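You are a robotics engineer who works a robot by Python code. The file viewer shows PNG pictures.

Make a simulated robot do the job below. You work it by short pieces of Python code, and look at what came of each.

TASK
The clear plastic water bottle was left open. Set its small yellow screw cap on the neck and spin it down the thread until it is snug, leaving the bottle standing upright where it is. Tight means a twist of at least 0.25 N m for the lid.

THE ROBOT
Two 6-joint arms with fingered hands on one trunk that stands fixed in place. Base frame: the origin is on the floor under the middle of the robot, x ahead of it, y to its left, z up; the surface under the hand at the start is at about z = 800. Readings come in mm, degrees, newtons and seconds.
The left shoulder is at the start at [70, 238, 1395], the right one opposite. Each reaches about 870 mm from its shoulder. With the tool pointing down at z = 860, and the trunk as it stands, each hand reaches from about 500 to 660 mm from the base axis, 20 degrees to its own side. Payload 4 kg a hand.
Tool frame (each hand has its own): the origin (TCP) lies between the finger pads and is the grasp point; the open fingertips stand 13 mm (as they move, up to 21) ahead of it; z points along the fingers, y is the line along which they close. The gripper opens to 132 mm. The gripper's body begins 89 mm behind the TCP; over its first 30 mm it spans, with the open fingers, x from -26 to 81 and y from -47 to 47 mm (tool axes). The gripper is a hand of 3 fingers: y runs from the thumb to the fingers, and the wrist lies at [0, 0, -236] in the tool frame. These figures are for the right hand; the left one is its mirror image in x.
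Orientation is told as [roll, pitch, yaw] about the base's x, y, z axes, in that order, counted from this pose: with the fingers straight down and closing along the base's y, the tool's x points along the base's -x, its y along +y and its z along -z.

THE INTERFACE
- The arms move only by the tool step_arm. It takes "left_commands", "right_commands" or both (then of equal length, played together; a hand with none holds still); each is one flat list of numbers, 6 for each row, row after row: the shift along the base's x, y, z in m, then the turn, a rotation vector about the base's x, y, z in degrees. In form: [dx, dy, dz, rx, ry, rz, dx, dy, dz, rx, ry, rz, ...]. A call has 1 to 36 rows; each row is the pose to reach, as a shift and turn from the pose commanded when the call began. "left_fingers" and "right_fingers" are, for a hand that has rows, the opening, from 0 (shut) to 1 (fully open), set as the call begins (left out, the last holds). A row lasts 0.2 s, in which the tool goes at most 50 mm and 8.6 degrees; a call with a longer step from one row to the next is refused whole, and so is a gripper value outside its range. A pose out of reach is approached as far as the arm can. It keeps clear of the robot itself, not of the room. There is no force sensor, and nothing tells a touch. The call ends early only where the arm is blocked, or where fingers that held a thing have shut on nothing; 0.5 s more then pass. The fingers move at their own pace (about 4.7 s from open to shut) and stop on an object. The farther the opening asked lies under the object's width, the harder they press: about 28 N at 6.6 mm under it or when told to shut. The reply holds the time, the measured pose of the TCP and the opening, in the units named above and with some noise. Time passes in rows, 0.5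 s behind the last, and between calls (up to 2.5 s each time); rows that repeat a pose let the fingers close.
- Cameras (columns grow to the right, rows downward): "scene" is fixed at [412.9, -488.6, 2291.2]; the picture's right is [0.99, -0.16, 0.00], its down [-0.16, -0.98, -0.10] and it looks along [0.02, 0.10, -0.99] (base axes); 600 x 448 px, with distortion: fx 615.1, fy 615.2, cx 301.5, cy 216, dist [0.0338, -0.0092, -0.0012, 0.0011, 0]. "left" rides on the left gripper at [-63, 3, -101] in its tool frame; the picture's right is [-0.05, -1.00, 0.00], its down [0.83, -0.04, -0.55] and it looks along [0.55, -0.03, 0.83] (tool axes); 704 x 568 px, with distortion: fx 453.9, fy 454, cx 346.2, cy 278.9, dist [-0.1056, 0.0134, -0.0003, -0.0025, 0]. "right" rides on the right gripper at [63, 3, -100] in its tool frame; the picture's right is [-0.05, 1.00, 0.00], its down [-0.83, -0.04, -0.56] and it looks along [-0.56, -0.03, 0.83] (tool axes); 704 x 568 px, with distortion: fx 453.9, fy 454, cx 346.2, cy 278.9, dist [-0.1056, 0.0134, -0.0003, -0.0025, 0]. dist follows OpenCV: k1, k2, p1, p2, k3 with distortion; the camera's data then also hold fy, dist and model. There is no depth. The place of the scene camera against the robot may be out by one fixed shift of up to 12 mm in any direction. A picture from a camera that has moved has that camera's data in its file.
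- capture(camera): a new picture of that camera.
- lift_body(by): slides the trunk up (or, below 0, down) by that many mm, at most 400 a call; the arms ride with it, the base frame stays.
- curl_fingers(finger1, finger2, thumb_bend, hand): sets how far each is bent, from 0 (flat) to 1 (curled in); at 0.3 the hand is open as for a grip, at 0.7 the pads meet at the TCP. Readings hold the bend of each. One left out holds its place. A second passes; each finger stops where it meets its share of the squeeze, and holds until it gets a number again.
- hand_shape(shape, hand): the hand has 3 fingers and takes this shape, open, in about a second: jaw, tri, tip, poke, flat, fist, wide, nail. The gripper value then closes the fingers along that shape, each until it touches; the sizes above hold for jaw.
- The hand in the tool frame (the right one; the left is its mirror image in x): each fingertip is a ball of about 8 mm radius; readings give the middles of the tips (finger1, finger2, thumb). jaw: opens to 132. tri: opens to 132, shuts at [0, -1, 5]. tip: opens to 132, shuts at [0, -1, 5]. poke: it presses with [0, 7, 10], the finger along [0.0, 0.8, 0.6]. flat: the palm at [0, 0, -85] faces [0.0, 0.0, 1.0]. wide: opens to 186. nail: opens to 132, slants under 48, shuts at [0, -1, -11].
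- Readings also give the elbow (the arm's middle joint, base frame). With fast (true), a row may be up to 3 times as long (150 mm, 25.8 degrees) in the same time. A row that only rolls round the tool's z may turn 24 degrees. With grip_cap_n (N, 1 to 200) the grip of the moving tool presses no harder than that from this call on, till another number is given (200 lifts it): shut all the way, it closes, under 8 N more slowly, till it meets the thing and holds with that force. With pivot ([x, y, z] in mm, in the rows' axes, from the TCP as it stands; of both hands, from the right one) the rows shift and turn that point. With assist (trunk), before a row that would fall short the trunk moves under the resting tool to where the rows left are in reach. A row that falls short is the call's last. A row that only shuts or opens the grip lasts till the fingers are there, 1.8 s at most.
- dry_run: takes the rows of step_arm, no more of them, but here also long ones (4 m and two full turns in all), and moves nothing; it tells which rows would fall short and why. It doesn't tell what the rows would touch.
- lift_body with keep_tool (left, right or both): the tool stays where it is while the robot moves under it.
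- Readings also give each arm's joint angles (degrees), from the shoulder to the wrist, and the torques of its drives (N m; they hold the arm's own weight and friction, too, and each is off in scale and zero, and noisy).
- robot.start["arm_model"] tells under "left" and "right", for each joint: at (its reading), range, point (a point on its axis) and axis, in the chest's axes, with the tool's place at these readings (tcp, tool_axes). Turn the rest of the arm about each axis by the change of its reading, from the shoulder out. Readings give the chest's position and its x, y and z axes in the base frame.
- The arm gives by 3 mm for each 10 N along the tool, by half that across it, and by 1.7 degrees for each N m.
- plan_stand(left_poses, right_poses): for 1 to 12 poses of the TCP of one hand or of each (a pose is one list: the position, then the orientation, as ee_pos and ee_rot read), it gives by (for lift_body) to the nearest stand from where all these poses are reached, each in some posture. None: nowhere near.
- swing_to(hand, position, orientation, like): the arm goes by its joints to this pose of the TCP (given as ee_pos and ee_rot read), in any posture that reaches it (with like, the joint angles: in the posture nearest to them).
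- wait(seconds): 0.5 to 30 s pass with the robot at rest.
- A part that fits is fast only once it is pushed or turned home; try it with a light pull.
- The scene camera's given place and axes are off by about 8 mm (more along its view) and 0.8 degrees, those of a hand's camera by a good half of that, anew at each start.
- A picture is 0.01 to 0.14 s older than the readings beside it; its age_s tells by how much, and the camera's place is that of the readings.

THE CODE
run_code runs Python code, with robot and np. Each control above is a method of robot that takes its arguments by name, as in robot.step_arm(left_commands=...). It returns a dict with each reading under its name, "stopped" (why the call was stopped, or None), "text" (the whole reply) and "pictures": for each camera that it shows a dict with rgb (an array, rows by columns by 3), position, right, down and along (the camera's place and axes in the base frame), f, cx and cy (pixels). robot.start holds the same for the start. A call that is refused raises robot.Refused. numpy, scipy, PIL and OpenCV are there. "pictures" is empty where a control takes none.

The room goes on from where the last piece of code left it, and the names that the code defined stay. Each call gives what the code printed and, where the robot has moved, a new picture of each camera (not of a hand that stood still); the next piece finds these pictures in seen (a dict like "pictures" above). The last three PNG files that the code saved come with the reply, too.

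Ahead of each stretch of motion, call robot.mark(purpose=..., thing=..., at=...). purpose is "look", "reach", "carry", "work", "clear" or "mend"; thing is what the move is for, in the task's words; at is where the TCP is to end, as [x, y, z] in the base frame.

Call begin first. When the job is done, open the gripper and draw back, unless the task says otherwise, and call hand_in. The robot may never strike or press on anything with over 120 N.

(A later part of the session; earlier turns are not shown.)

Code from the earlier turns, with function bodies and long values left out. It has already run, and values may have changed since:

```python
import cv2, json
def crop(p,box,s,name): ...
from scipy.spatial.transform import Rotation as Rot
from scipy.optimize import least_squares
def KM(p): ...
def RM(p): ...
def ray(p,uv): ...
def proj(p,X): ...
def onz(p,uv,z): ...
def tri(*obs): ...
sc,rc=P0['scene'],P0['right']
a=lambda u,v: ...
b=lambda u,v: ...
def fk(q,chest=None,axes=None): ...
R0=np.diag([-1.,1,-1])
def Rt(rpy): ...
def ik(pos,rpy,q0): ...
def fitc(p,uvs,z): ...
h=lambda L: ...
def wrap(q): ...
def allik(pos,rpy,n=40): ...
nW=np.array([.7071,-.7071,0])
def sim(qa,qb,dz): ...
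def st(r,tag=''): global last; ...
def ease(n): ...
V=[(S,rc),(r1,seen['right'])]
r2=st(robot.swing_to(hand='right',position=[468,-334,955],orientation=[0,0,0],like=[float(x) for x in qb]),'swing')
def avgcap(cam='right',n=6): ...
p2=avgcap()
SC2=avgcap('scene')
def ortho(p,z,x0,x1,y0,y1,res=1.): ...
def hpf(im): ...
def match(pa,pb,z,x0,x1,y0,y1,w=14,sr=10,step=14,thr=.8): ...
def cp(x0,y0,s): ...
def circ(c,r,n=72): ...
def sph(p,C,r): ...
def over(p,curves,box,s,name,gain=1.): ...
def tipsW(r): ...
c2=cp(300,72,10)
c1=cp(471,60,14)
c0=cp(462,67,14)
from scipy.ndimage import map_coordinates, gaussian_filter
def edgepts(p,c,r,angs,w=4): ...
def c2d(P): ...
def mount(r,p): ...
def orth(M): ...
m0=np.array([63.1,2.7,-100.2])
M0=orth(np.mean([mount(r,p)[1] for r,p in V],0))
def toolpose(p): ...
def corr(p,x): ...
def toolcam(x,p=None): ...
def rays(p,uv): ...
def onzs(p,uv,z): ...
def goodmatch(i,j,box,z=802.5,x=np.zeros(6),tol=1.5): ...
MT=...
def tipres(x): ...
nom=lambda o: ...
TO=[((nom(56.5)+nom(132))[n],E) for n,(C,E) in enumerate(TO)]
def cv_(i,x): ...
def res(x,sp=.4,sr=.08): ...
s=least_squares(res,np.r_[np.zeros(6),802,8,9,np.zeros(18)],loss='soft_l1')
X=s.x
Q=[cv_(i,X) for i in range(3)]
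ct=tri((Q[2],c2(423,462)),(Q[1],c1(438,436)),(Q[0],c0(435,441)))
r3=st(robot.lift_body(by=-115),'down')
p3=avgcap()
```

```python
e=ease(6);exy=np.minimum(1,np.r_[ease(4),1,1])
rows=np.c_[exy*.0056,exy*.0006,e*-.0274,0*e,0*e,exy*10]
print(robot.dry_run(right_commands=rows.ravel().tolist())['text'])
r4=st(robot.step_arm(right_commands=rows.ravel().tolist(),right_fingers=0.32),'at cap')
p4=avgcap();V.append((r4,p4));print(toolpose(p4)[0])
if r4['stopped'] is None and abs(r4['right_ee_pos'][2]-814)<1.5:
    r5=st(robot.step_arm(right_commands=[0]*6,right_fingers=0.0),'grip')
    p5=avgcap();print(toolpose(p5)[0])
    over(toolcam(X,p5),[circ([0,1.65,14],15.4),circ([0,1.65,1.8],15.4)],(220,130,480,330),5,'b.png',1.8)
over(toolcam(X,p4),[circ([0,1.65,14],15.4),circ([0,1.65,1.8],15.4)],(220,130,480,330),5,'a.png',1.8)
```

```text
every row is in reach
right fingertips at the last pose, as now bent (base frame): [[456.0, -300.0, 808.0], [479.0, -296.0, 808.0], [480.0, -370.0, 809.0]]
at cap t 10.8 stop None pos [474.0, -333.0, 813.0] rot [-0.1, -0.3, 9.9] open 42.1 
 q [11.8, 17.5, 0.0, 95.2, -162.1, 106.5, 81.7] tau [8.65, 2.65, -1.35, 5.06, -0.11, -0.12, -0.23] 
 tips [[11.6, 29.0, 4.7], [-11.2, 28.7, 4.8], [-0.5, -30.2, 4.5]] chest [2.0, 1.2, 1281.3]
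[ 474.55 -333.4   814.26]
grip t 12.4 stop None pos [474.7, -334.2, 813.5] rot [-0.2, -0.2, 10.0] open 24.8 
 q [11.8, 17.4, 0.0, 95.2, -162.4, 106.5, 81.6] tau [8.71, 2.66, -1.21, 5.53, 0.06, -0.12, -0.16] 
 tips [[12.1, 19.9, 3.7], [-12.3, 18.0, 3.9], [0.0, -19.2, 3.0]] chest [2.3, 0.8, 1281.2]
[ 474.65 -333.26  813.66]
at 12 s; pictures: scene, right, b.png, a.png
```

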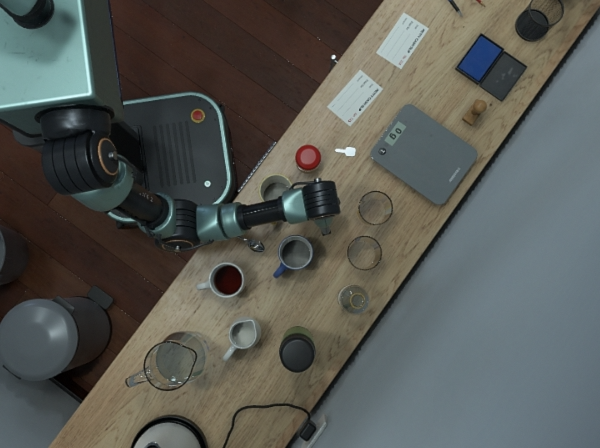

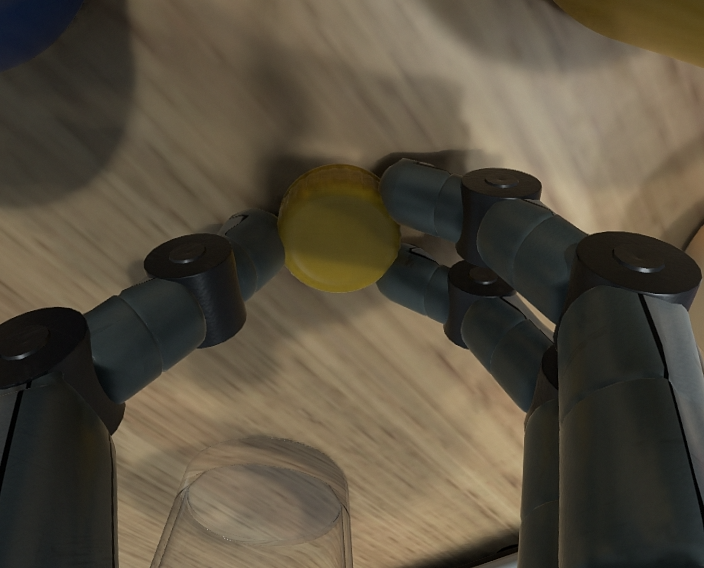

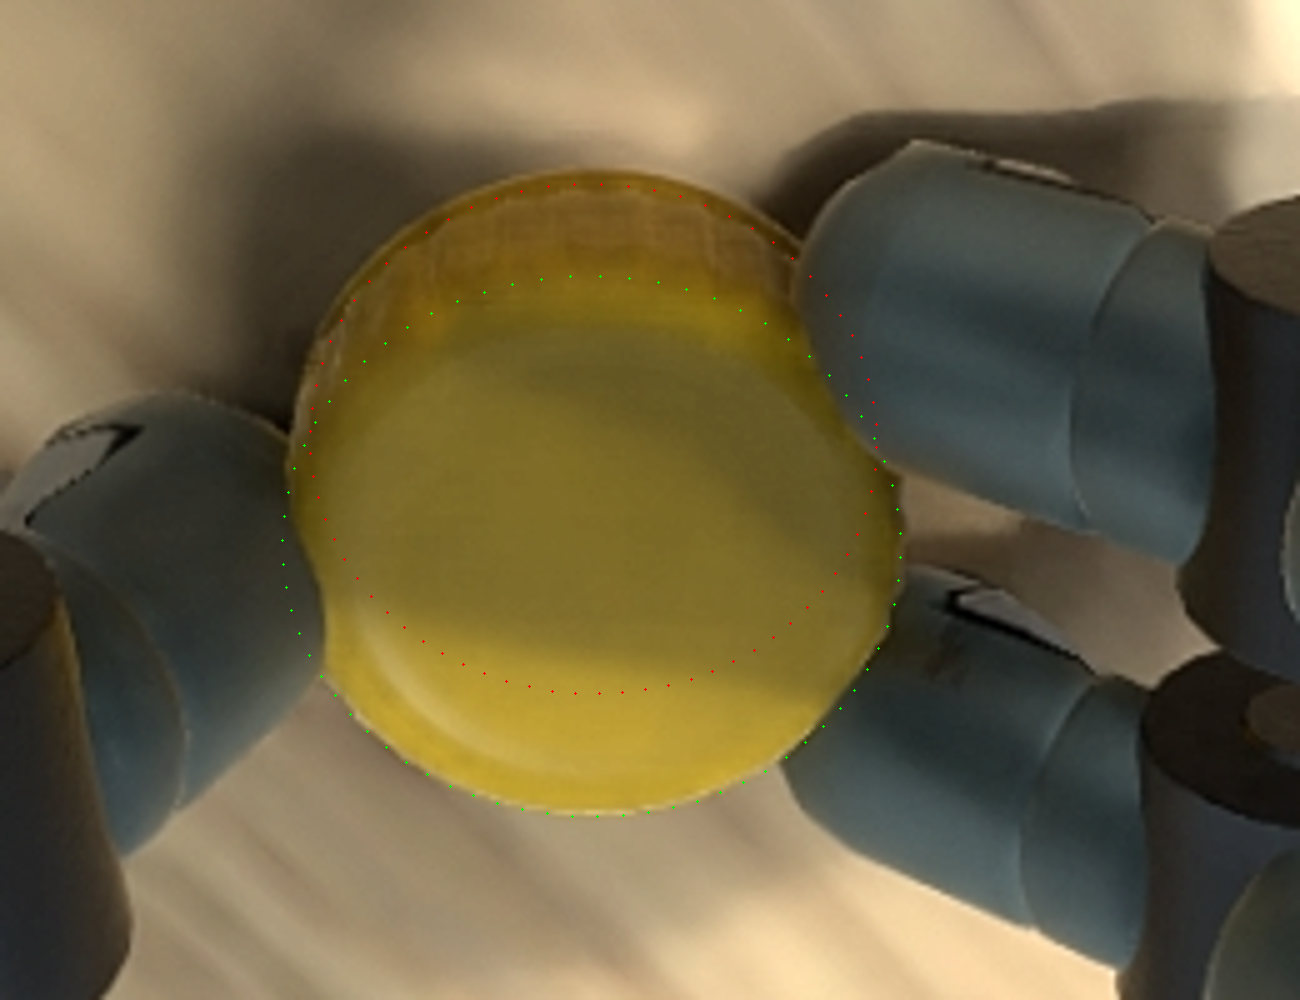

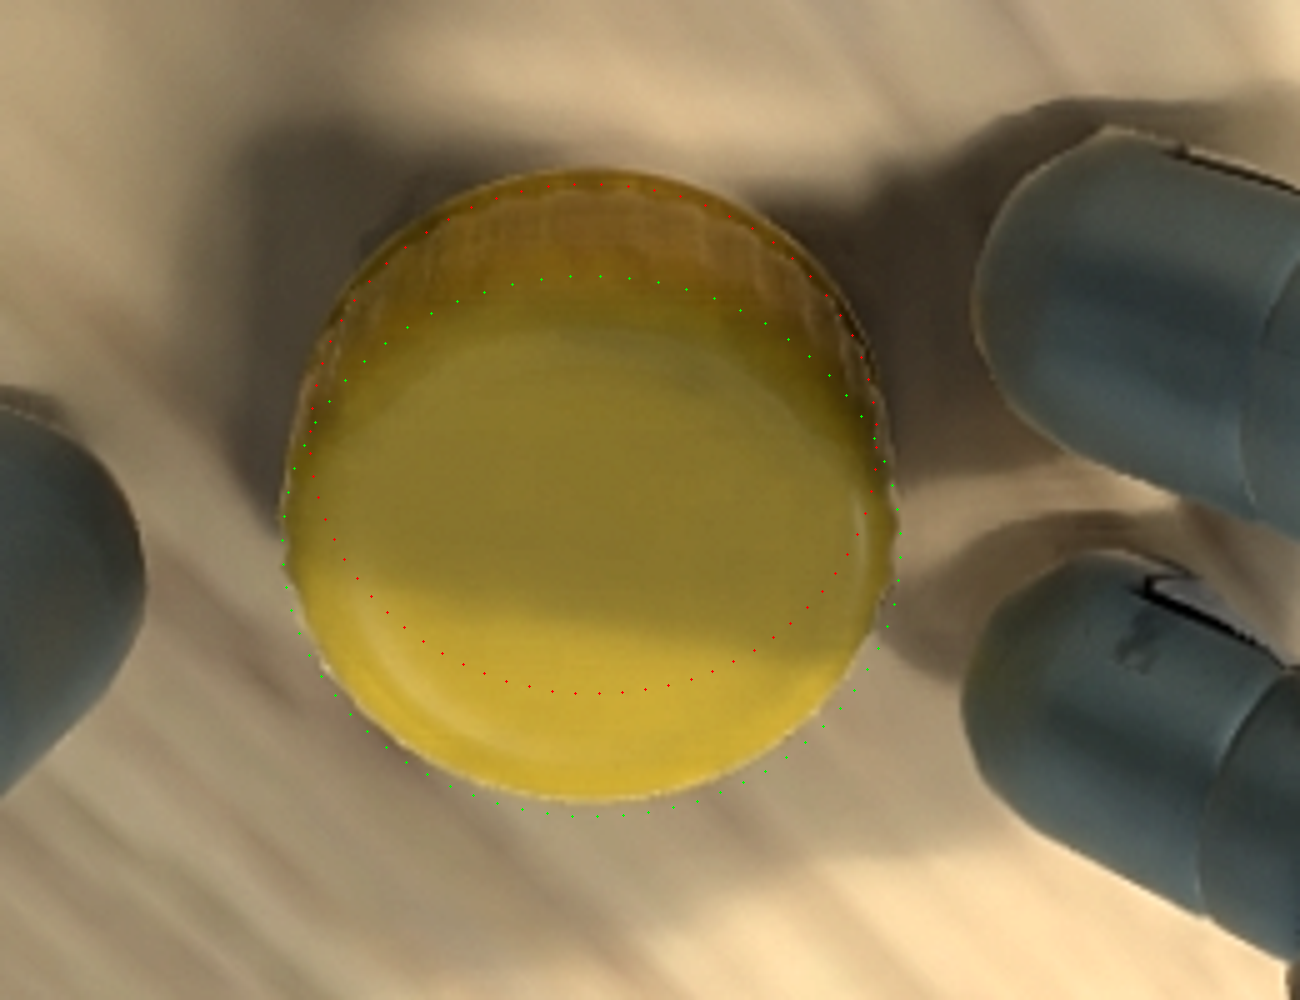

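```python
Q=[cv_(i,X) for i in range(3)]
def hpf(im,s1=.8,s2=4):
    g=cv2.cvtColor(im,cv2.COLOR_RGB2GRAY).astype(np.float32)+5;g=np.log(g);return cv2.GaussianBlur(g,(0,0),HP[0])-cv2.GaussianBlur(g,(0,0),HP[1])
HP=(1.8,8)
m=match(Q[0],SC2,800,340,860,-740,-60,w=22,sr=12,step=14,thr=.7);HP=(.8,4)
U=np.array([k[0] for k in m]);W=np.array([k[1] for k in m]);PW=onzs(Q[0],U,800);d=(onzs(SC2,W,800)-PW)[:,:2];print(len(m),np.median(d,0),d.std(0))
def scc(y,p=SC2):
    q=dict(p);q['position']=p['position']+y[:3];q['right'],q['down'],q['along']=Rot.from_rotvec(np.radians(y[3:6])).as_matrix()@RM(p);return q
s=least_squares(lambda y:np.r_[(proj(scc(y),PW)-W).ravel()/.5,y[:3]/8,y[3:]/.6],np.zeros(6),loss='cauchy');Y=s.x;SQ=scc(Y);print(Y,np.median(np.abs(proj(SQ,PW)-W)))
print('cap in scene',onz(SQ,a(352,372),812))
crop(SC2,(330,275,380,325),18,'a.png');crop(V[1][1],(205,190,295,280),10,'b.png');crop(V[1][1],(200,100,340,280),6,'c.png')
```

```text
179 [ 1.29 -3.2 ] [4.31 4.19]
[-2.46 -8.85 13.6  -0.4   0.15  0.56] 0.23245827741936864
cap in scene [ 473.27 -332.91  812.  ]
at 12 s; pictures: a.png, b.png, c.png
```

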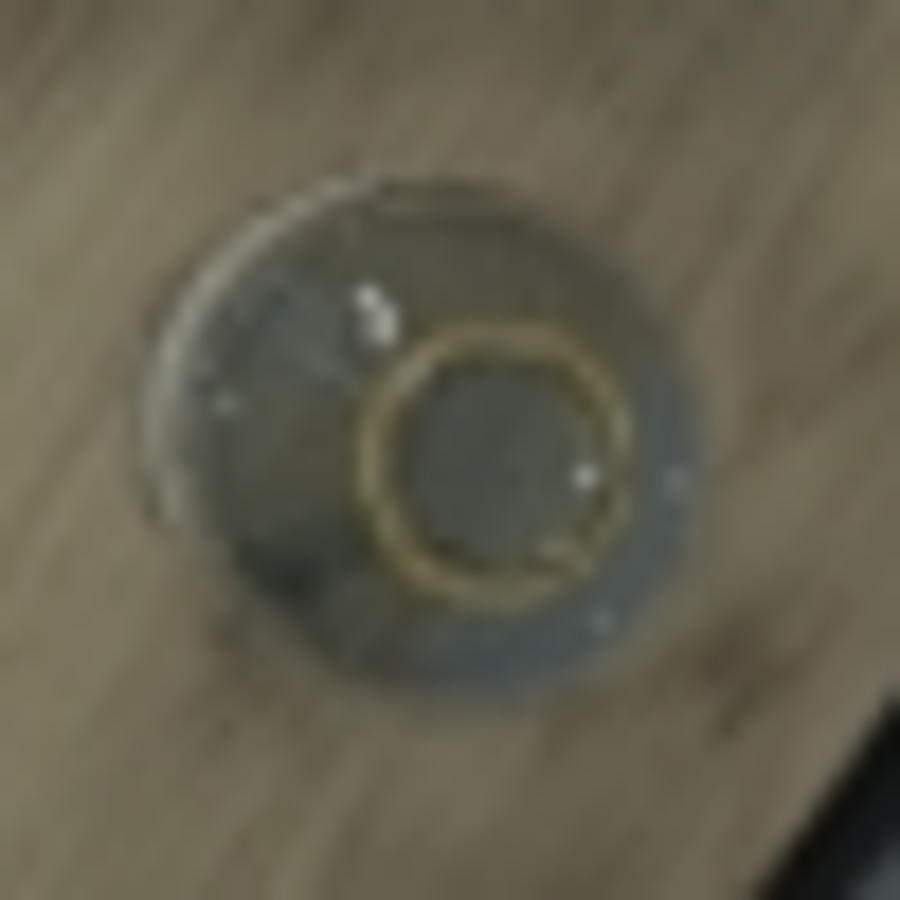

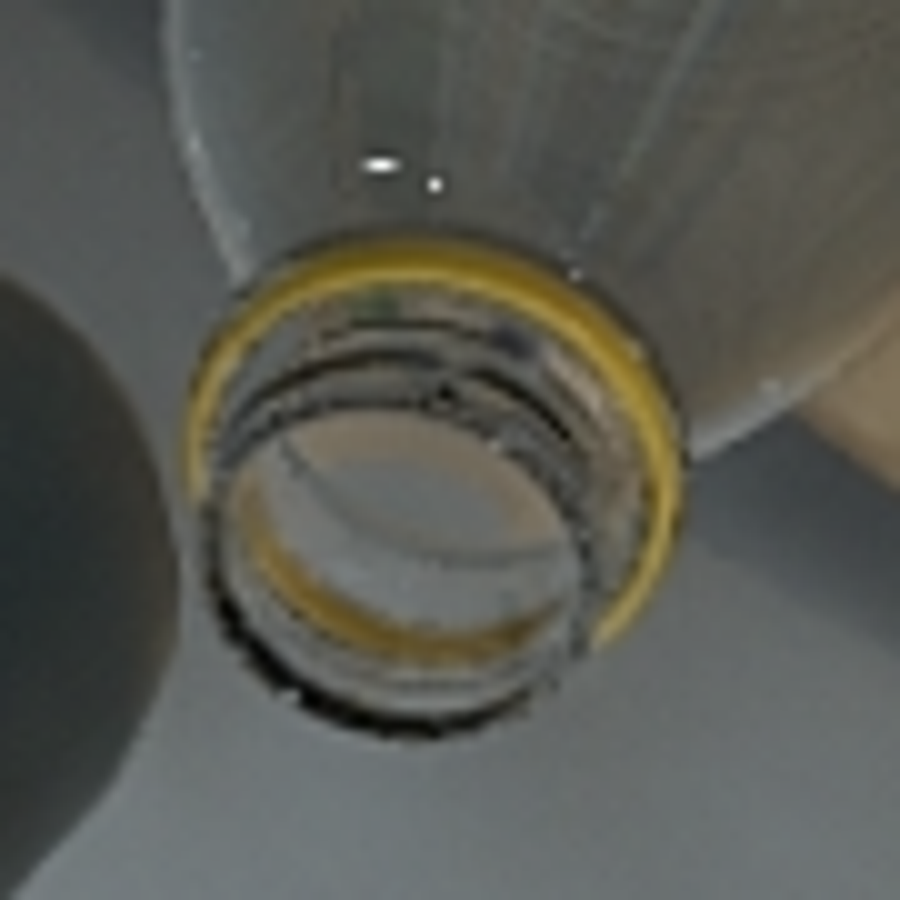

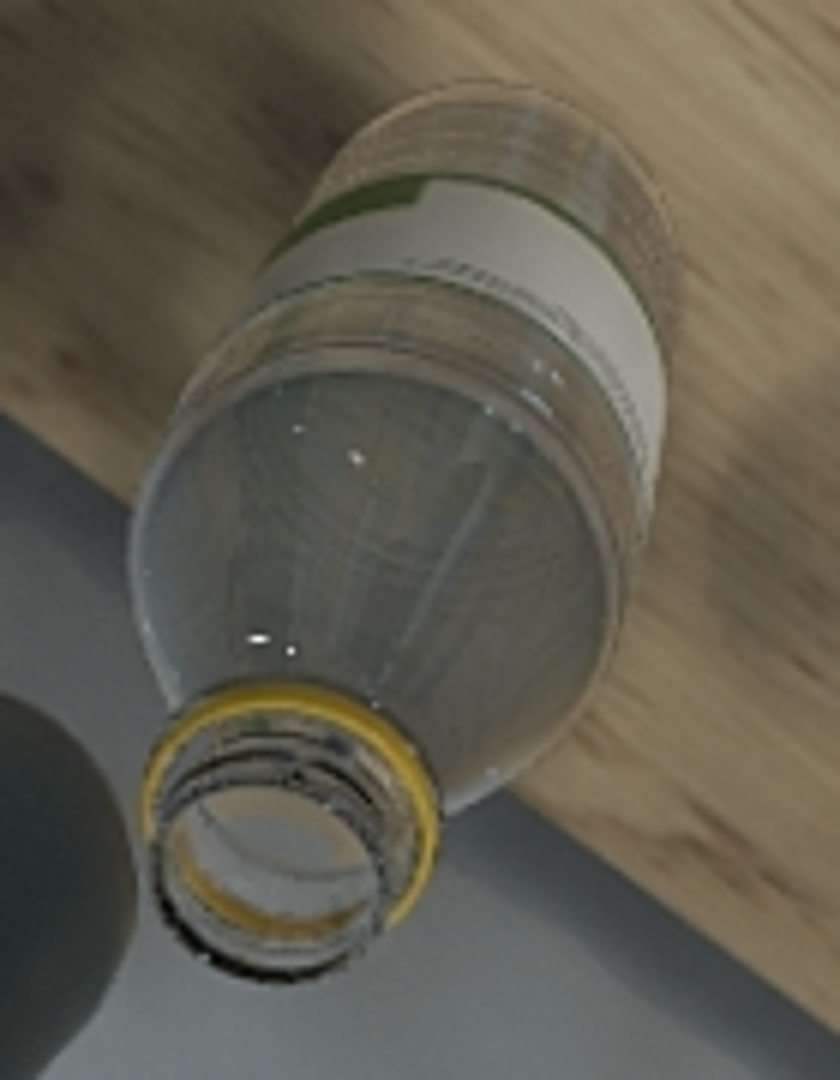

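```python
cs=cp(330,275,18);n1=cp(205,190,10);n0=cp(226,180,10)
ring=[(SQ,[cs(*x) for x in[(372,465),(497,335),(622,455),(497,595),(410,372),(410,560)]]),
(Q[1],[n1(*x) for x in[(198,470),(228,368),(305,298),(410,272),(520,293),(615,365),(665,470),(658,555),(612,630)]]),
(Q[0],[n0(*x) for x in[(194,500),(215,412),(290,343),(385,321),(480,342),(560,405),(603,500),(595,570),(560,630)]])]
mouth=[(Q[1],[n1(*x) for x in[(202,540),(225,640),(300,712),(410,742),(520,715),(585,645),(600,580)]]),
(Q[0],[n0(*x) for x in[(207,565),(225,645),(290,708),(385,733),(480,708),(535,650),(552,585)]])]
def rr(v): return np.concatenate([np.linalg.norm(onzs(p,u,v[2])[:,:2]-v[:2],axis=1)-v[3] for p,u in ring]+[np.linalg.norm(onzs(p,u,v[4])[:,:2]-v[:2],axis=1)-v[5] for p,u in mouth])
s=least_squares(rr,[518,-550,995,15,1008,12.5]);NK=s.x;print(NK,s.fun.std())
n2=cp(200,100,6)
for z in (800,805,810): print('base',fitc(Q[1],[n2(*x) for x in[(330,165),(400,100),(490,78),(590,105),(660,180),(681,250)]],z))
print('edge',[(onz(Q[0],u,800)-np.r_[NK[:2],0])@nW for u in((121,96),(588,451))],[(onz(SQ,u,800)-np.r_[NK[:2],0])@nW for u in(cs(900,675),cs(750,900))])
crop(SC2,(270,300,420,448),7,'a.png')
```

```text
[ 519.28 -548.69  999.38   15.13 1011.17   12.53] 0.41431155793947794
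base (array([ 518.89, -548.61,   31.78]), np.float64(0.33))
base (array([ 517.4 , -547.85,   31.43]), np.float64(0.33))
base (array([ 515.9 , -547.08,   31.08]), np.float64(0.32))
edge [np.float64(76.44402121589013), np.float64(76.69835960395073)] [np.float64(77.31955140050808), np.float64(78.41498711618814)]
at 12 s; pictures: a.png
```

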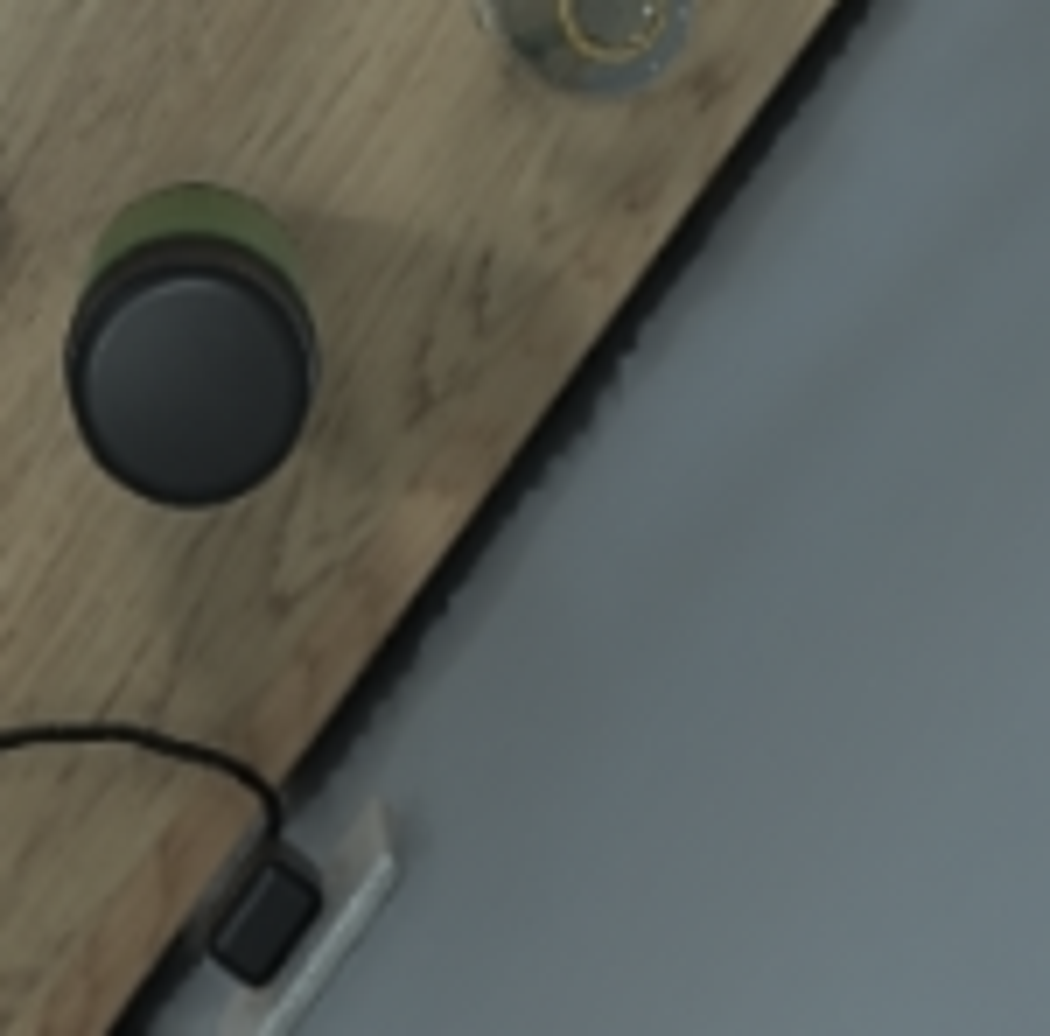

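```python
robot.mark(purpose='carry',thing='yellow screw cap',at=[521,-549,1018])
r6=st(robot.lift_body(by=175),'lift')
p6=avgcap();V.append((r6,p6))
cur=(np.array(r6['right_ee_pos'])+toolpose(p6)[0])/2
def ytool(yaw): return np.array([-np.sin(np.radians(yaw)),np.cos(np.radians(yaw)),0])
tgt=np.r_[NK[:2],1062]-1.6*ytool(80);d=(tgt-cur)/1000
e=ease(14);ez=np.r_[ease(10),np.ones(4)]
rows=np.c_[e*d[0],e*d[1],ez*d[2],0*e,0*e,e*70]
t=robot.dry_run(right_commands=rows.ravel().tolist())['text'];print(t)
if t.startswith('every row') and r6['right_opening']>20:
    r7=st(robot.step_arm(right_commands=rows.ravel().tolist()),'over neck')
    p7=avgcap();V.append((r7,p7));print(toolpose(p7)[0])
    over(corr(p7,X),[circ([*NK[:2],NK[2]],NK[3]),circ([*NK[:2],NK[4]],NK[5])],(240,80,440,310),5,'a.png',1.5)
```

```text
lift t 15.1 stop None pos [474.7, -334.2, 986.0] rot [-0.1, 0.0, 9.9] open 24.7 
 q [11.6, 17.5, 0.0, 95.1, -162.3, 106.3, 81.7] tau [10.17, 3.03, -1.42, 6.98, 0.04, 0.01, -0.14] 
 tips [[12.1, 19.9, 3.7], [-12.3, 18.0, 3.9], [0.0, -19.2, 3.0]] chest [3.0, -0.2, 1456.4]
every row is in reach
right fingertips at the last pose, as now bent (base frame): [[499.0, -557.0, 1059.0], [505.0, -534.0, 1059.0], [539.0, -552.0, 1060.0]]
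over neck t 18.4 stop None pos [520.6, -548.8, 1063.3] rot [-0.2, 0.3, 79.9] open 24.7 
 q [30.6, 40.6, 0.0, 66.3, -145.3, 101.3, -5.5] tau [11.85, 8.41, -1.27, 6.11, 0.0, -0.01, -0.26] 
 tips [[12.1, 19.9, 3.7], [-12.3, 18.0, 3.9], [0.0, -19.2, 3.0]] chest [4.6, -0.4, 1454.8]
[ 521.05 -548.47 1062.6 ]
at 18 s; pictures: scene, right, left, a.png
```

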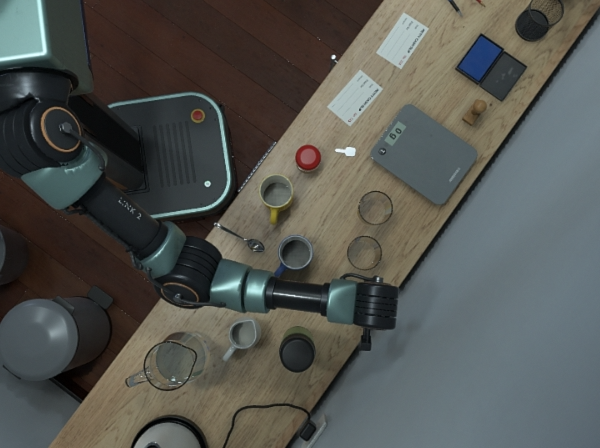

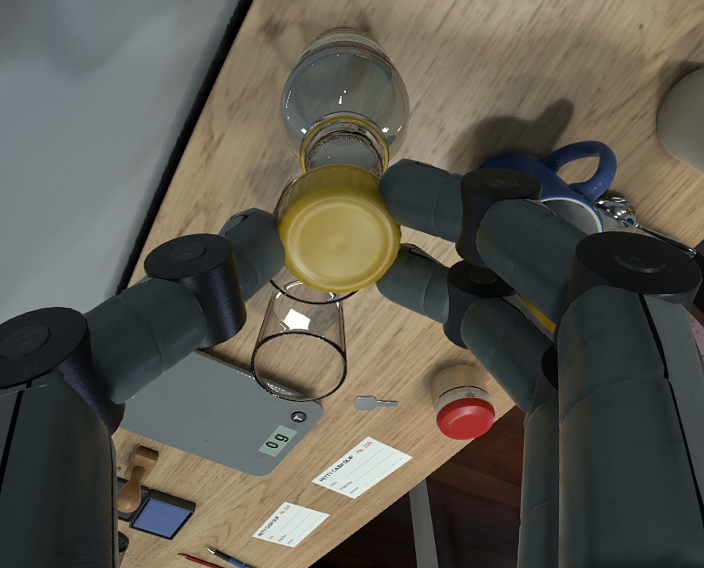

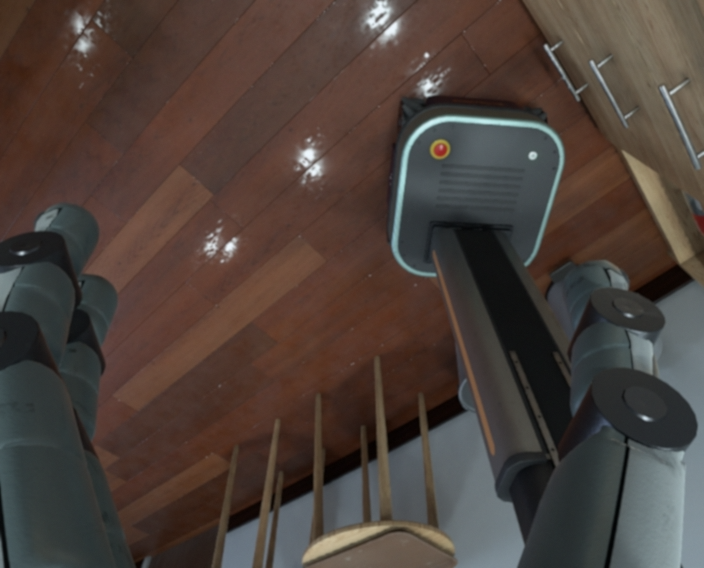

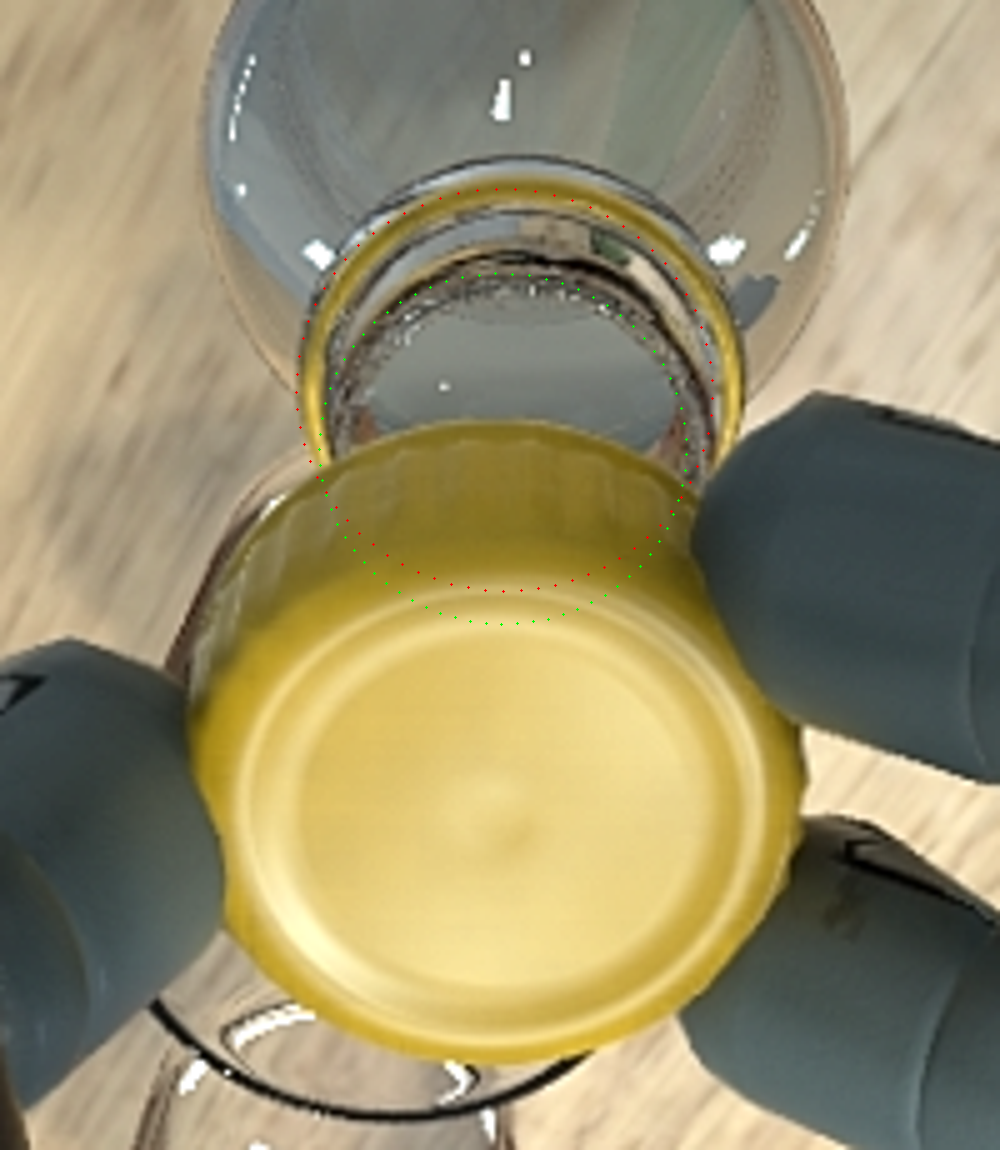

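```python
print(len(V))
for (i,j),box in {(2,3):(410,620,-440,-220),(3,4):(410,620,-440,-220),(2,5):(410,720,-480,-160),(0,6):(340,720,-660,-200),(1,6):(340,720,-660,-200),(5,6):(400,700,-520,-200)}.items():
    MT[(i,j)]=goodmatch(i,j,box,800,X)
for k,(U,W) in MT.items():
    if len(U)>120: ii=np.linspace(0,len(U)-1,120).astype(int);MT[k]=(U[ii],W[ii])
s=least_squares(res,np.r_[X,np.zeros(9+6*len(V)-len(X))],loss='soft_l1');X=s.x;print(X[:9],'\n',X[9:].reshape(-1,6),'\n',np.sqrt(np.diag(np.linalg.inv(s.jac.T@s.jac)))[:9],res(X)[130:].std()*.6)
Q=[cv_(i,X) for i in range(len(V))]
crop(p7,(290,100,400,190),10,'a.png')
n7=cp(240,80,5)
def edge_along(p,pts,w=3):
    uv=proj(p,pts);t=np.gradient(uv,axis=0);n=np.c_[t[:,1],-t[:,0]];n/=np.linalg.norm(n,axis=1)[:,None]
    im=gaussian_filter(p['rgb'].astype(float),(.5,.5,0));rr=np.arange(-w,w,.1);Pn=uv[:,None]+rr[None,:,None]*n[:,None]
    pr=np.array([map_coordinates(im[...,k],[Pn[...,1],Pn[...,0]],order=3) for k in range(3)]);g=np.linalg.norm(np.gradient(pr,axis=2),axis=0)
    return Pn[np.arange(len(uv)),g.argmax(1)]
def arc(c,r,a0,a1,n=25):
    t=np.radians(np.linspace(a0,a1,n));return np.c_[c[0]+r*np.cos(t),c[1]+r*np.sin(t),np.full(n,c[2])]
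def fitr(c,E,z,r=None):
    Pn=onzs(c,E,z)[:,:2];s=least_squares(lambda v:np.linalg.norm(Pn-v[:2],axis=1)-(r or v[2]),np.r_[np.zeros(2) if abs(z)<500 else NK[:2],15],loss='cauchy',f_scale=.15);return s.x,np.median(np.abs(s.fun)).round(2)
for nm,p in (('free',p4),('grip',p5),('lift',p6),('now',p7)):
    c=toolcam(X,p);Eb=edge_along(c,arc([.3,1.5,14],15.8,-50,40));Et=edge_along(c,arc([.3,1.5,1.8],15.4,140,235))
    print(nm,fitr(c,Eb,14,15.8),fitr(c,Et,1.8,15.4),fitr(c,Eb,14),fitr(c,Et,1.8))
```

```text
7
2 3 67 59 [-1.97 -1.53]
3 4 89 75 [0.14 0.3 ]
2 5 121 100 [-0.18  0.1 ]
0 6 144 118 [-0.64  1.01]
1 6 100 86 [-0.18  1.07]
5 6 9 8 [-0.   -0.15]
[ -7.4    3.43   3.4    0.23  -0.18  -0.2  800.35   7.85   8.72] 
 [[ 0.04  0.1  -0.39 -0.01  0.    0.  ]
 [ 0.31 -0.11  0.18 -0.02  0.05 -0.02]
 [ 0.37  0.4   0.78  0.02  0.01 -0.  ]
 [-0.15 -0.6  -0.41 -0.1   0.06 -0.05]
 [-0.72 -0.51  0.12  0.08 -0.   -0.08]
 [ 0.    0.24 -0.7   0.09 -0.09  0.02]
 [-0.06  0.18  0.38  0.03 -0.07  0.11]] 
 [0.24 0.35 0.38 0.06 0.09 0.1  0.62 0.21 0.27] 0.3526592293991711
free (array([ 0.25,  1.86, 15.  ]), np.float64(0.09)) (array([ 1.  ,  1.62, 15.  ]), np.float64(0.08)) (array([ 0.62,  1.79, 15.46]), np.float64(0.07)) (array([ 0.34,  1.52, 14.82]), np.float64(0.03))
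grip (array([ 0.35,  1.56, 15.  ]), np.float64(0.05)) (array([ 0.37,  1.55, 15.  ]), np.float64(0.12)) (array([-0.83,  1.78, 16.88]), np.float64(0.06)) (array([ 0.95,  1.7 , 15.94]), np.float64(0.12))
lift (array([ 0.37,  1.82, 15.  ]), np.float64(0.03)) (array([ 0.32,  1.88, 15.  ]), np.float64(0.06)) (array([-0.02,  1.86, 16.16]), np.float64(0.02)) (array([ 0.05,  1.83, 15.17]), np.float64(0.05))
now (array([ 0.17,  1.61, 15.  ]), np.float64(0.08)) (array([ 0.18,  1.67, 15.  ]), np.float64(0.09)) (array([-0.84,  1.63, 16.73]), np.float64(0.05)) (array([-0.29,  1.62, 14.99]), np.float64(0.06))
at 18 s; pictures: a.png
```

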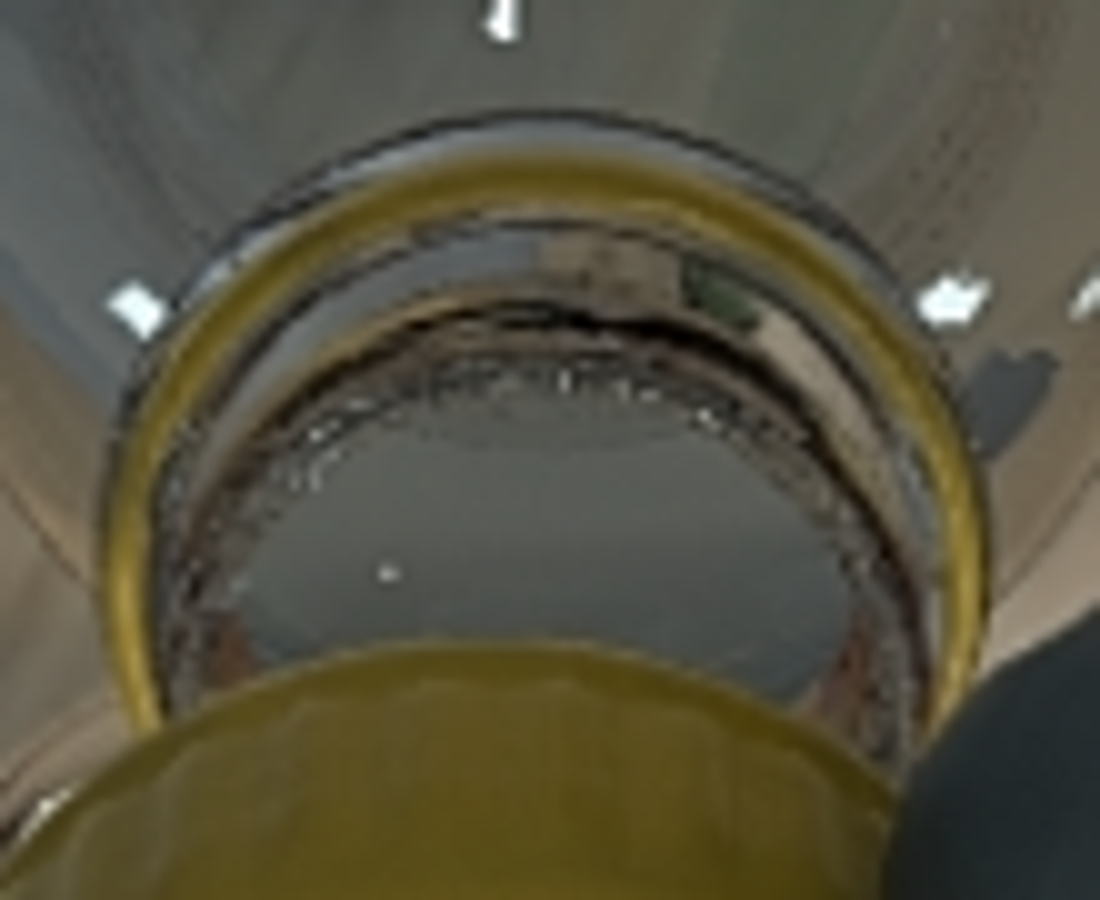

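```python
n7=cp(290,100,10)
ring=[(SQ,ring[0][1]),(Q[1],ring[1][1]),(Q[0],ring[2][1]),(Q[6],[n7(*x) for x in[(143,700),(127,580),(145,470),(205,360),(310,268),(420,218),(540,200),(660,214),(780,268),(880,360),(940,470),(966,580),(950,690)]])]
wt=[.3,1,1,2]
def rr(v): return np.concatenate([w*(np.linalg.norm(onzs(p,u,v[2])[:,:2]-v[:2],axis=1)-v[3]) for w,(p,u) in zip(wt,ring)]+[np.linalg.norm(onzs(p,u,v[4])[:,:2]-v[:2],axis=1)-v[5] for p,u in ((Q[1],mouth[0][1]),(Q[0],mouth[1][1]))])
s=least_squares(rr,NK);NK=s.x;print(NK,s.fun.std())
def truetool(q):
    R=RM(q).T@RM(toolcam(X));return q['position']-R@(m0+X[:3]),R
t7,R7=truetool(Q[6]);print(t7,Rot.from_matrix(R7@R0).as_euler('xyz',degrees=True))
capT=np.array([.4,1.65,13.3]);cw=t7+R7@capT;print('cap bottom',cw,'offset',NK[:2]-cw[:2])
over(Q[6],[circ([*NK[:2],NK[2]],NK[3]),circ([*NK[:2],NK[4]],NK[5])],(290,100,400,190),10,'a.png',1.3)
```

```text
[ 518.11 -547.81 1001.98   15.09 1013.82   12.41] 0.2865670921384077
[ 521.   -548.22 1063.03] [-0.37  0.34 80.09]
cap bottom [ 519.38 -548.42 1049.72] offset [-1.27  0.61]
at 18 s; pictures: a.png
```

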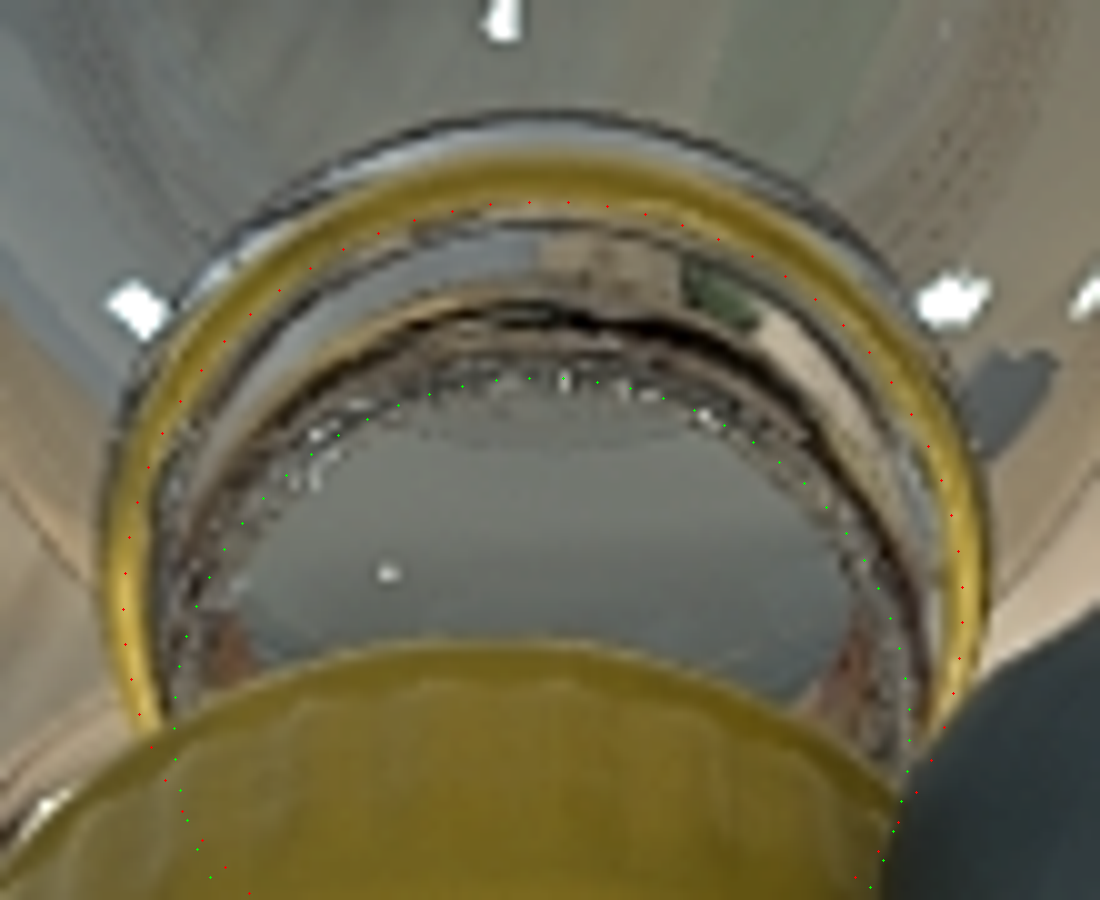

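```python
rows=np.outer(ease(6),[-.0013,.0006,-.0335,.2,-.25,0])
r8=st(robot.step_arm(right_commands=rows.ravel().tolist()),'above mouth')
p8=avgcap();V.append((r8,p8));print(toolpose(p8)[0],Rot.from_matrix(toolpose(p8)[1]@R0).as_euler('xyz',degrees=True))
zt=toolpose(p8)[0][2]
over(toolcam(X,p8),[circ([.4,1.65,zt-NK[2]],NK[3]),circ([.4,1.65,zt-NK[4]],NK[5]),circ([.4,1.65,zt-800],31.8)],(260,20,430,220),6,'a.png',1.3)
```

```text
above mouth t 20.6 stop None pos [520.8, -548.9, 1030.3] rot [-0.2, -0.2, 80.0] open 24.6 
 q [29.6, 39.1, 0.0, 62.2, -146.2, 96.8, -7.2] tau [12.8, 7.43, -1.31, 6.64, -0.13, -0.03, -0.19] 
 tips [[12.1, 19.9, 3.7], [-12.3, 18.0, 3.9], [0.0, -19.2, 3.0]] chest [4.6, -0.4, 1454.8]
[ 518.63 -548.38 1030.29] [-0.26 -0.07 80.05]
at 21 s; pictures: scene, right, a.png
```

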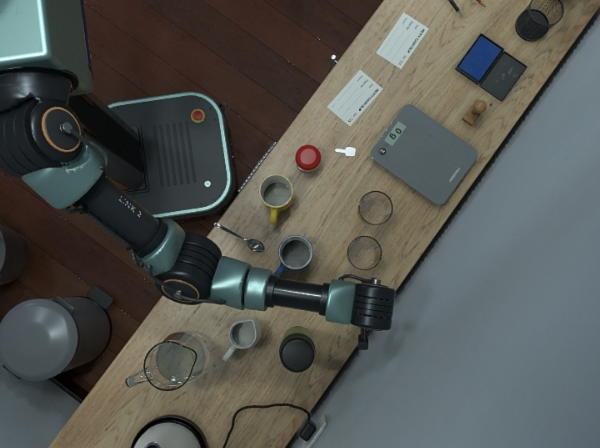

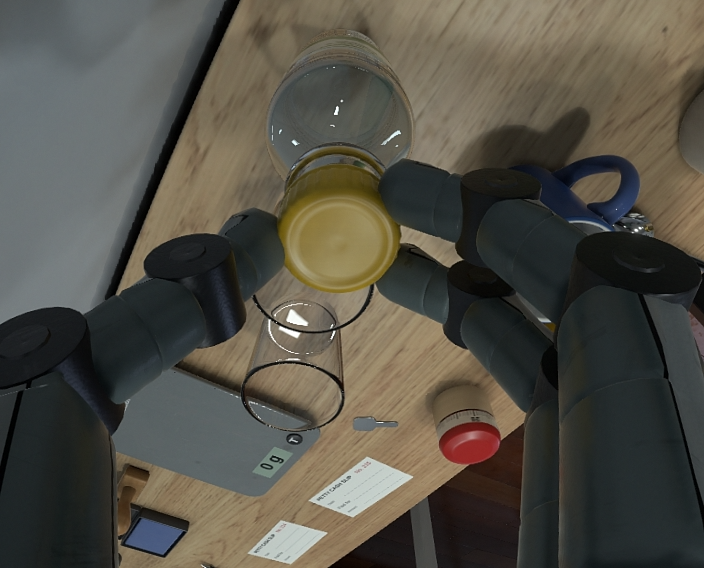

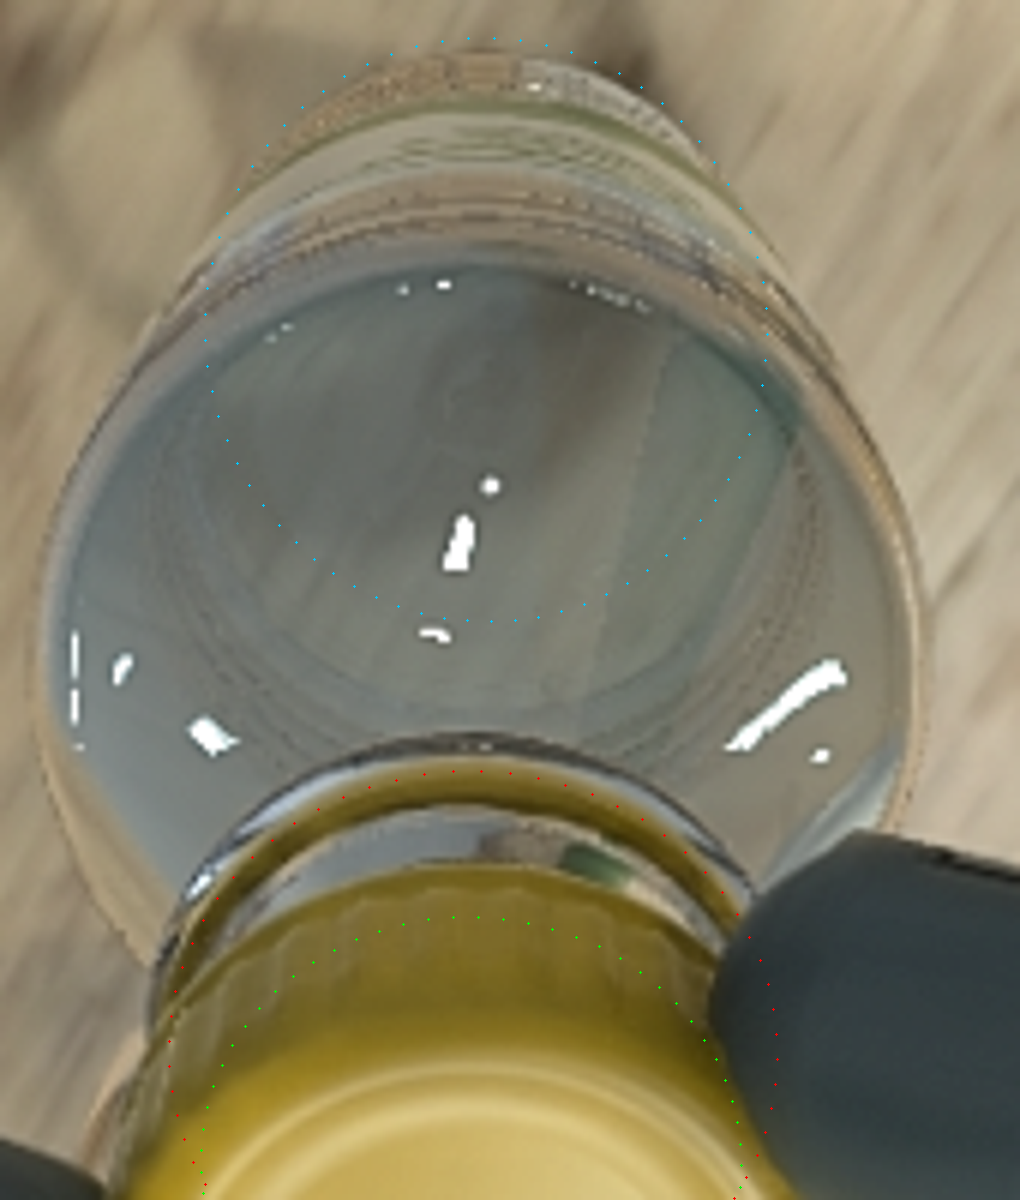

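```python
def wrench(r,ref):
    def Jm(r):
        p,R,pts,axs=fk(r['right_joint angles'],r['chest position'],r['chest axes']);return np.cross(axs,p-pts),axs
    J,ax=Jm(r);dt=np.array(r['right_joint torques'])-np.array(ref['right_joint torques']);idx=[0,1,3,4,5];w=np.array([1,1,1,5,5])
    F=np.linalg.lstsq(J[idx]*w[:,None],dt[idx]*w,rcond=None)[0];return F,dt[6]
def look(r,name='a.png',box=(240,0,440,310),s=4):
    p=avgcap();t,R=toolpose(p);print('campose',t,Rot.from_matrix(R@R0).as_euler('xyz',degrees=True),'F on world, tau7',wrench(r,r8))
    c=toolcam(X,p);Eb=edge_along(c,arc([.3,1.5,14],15.8,-50,40),5);Et=edge_along(c,arc([.3,1.5,1.8],15.4,140,235),7)
    print('cap',fitr(c,Eb,14,15.8),fitr(c,Et,1.8,15.4))
    zt=(t[2]+r['right_ee_pos'][2])/2
    over(c,[circ([.4,1.65,zt-NK[2]],NK[3]),circ([.2,1.65,1.8],15.4),circ([.4,1.65,zt-800],31.8),arc([.2,1.65,14],15.8,-60,60)],box,s,name,1.3);return p
e=ease(6);exy=np.r_[.6,1,1,1,1,1]
rows=np.c_[exy*.0004,exy*.0011,e*-.011,e*.15,0*e,0*e]
r9=st(robot.step_arm(right_commands=rows.ravel().tolist()),'set on');p9=look(r9)
```

```text
set on t 22.2 stop None pos [519.9, -546.7, 1019.8] rot [-0.2, -0.2, 80.0] open 24.6 
 q [29.8, 38.2, 0.0, 60.4, -147.1, 95.2, -7.9] tau [12.13, 7.1, -1.28, 5.73, -0.23, -0.2, -0.24] 
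 tips [[12.1, 19.9, 3.7], [-12.3, 18.0, 3.9], [0.0, -19.2, 3.0]] chest [2.7, 0.8, 1455.6]
campose [ 518.77 -547.83 1019.27] [-0.07 -0.06 80.08] F on world, tau7 (array([ 0., -0., -0.]), np.float64(-0.04999999999999999))
cap (array([ 0.92,  1.62, 15.  ]), np.float64(0.11)) (array([ 0.18,  1.69, 15.  ]), np.float64(0.06))
at 22 s; pictures: scene, right, a.png
```

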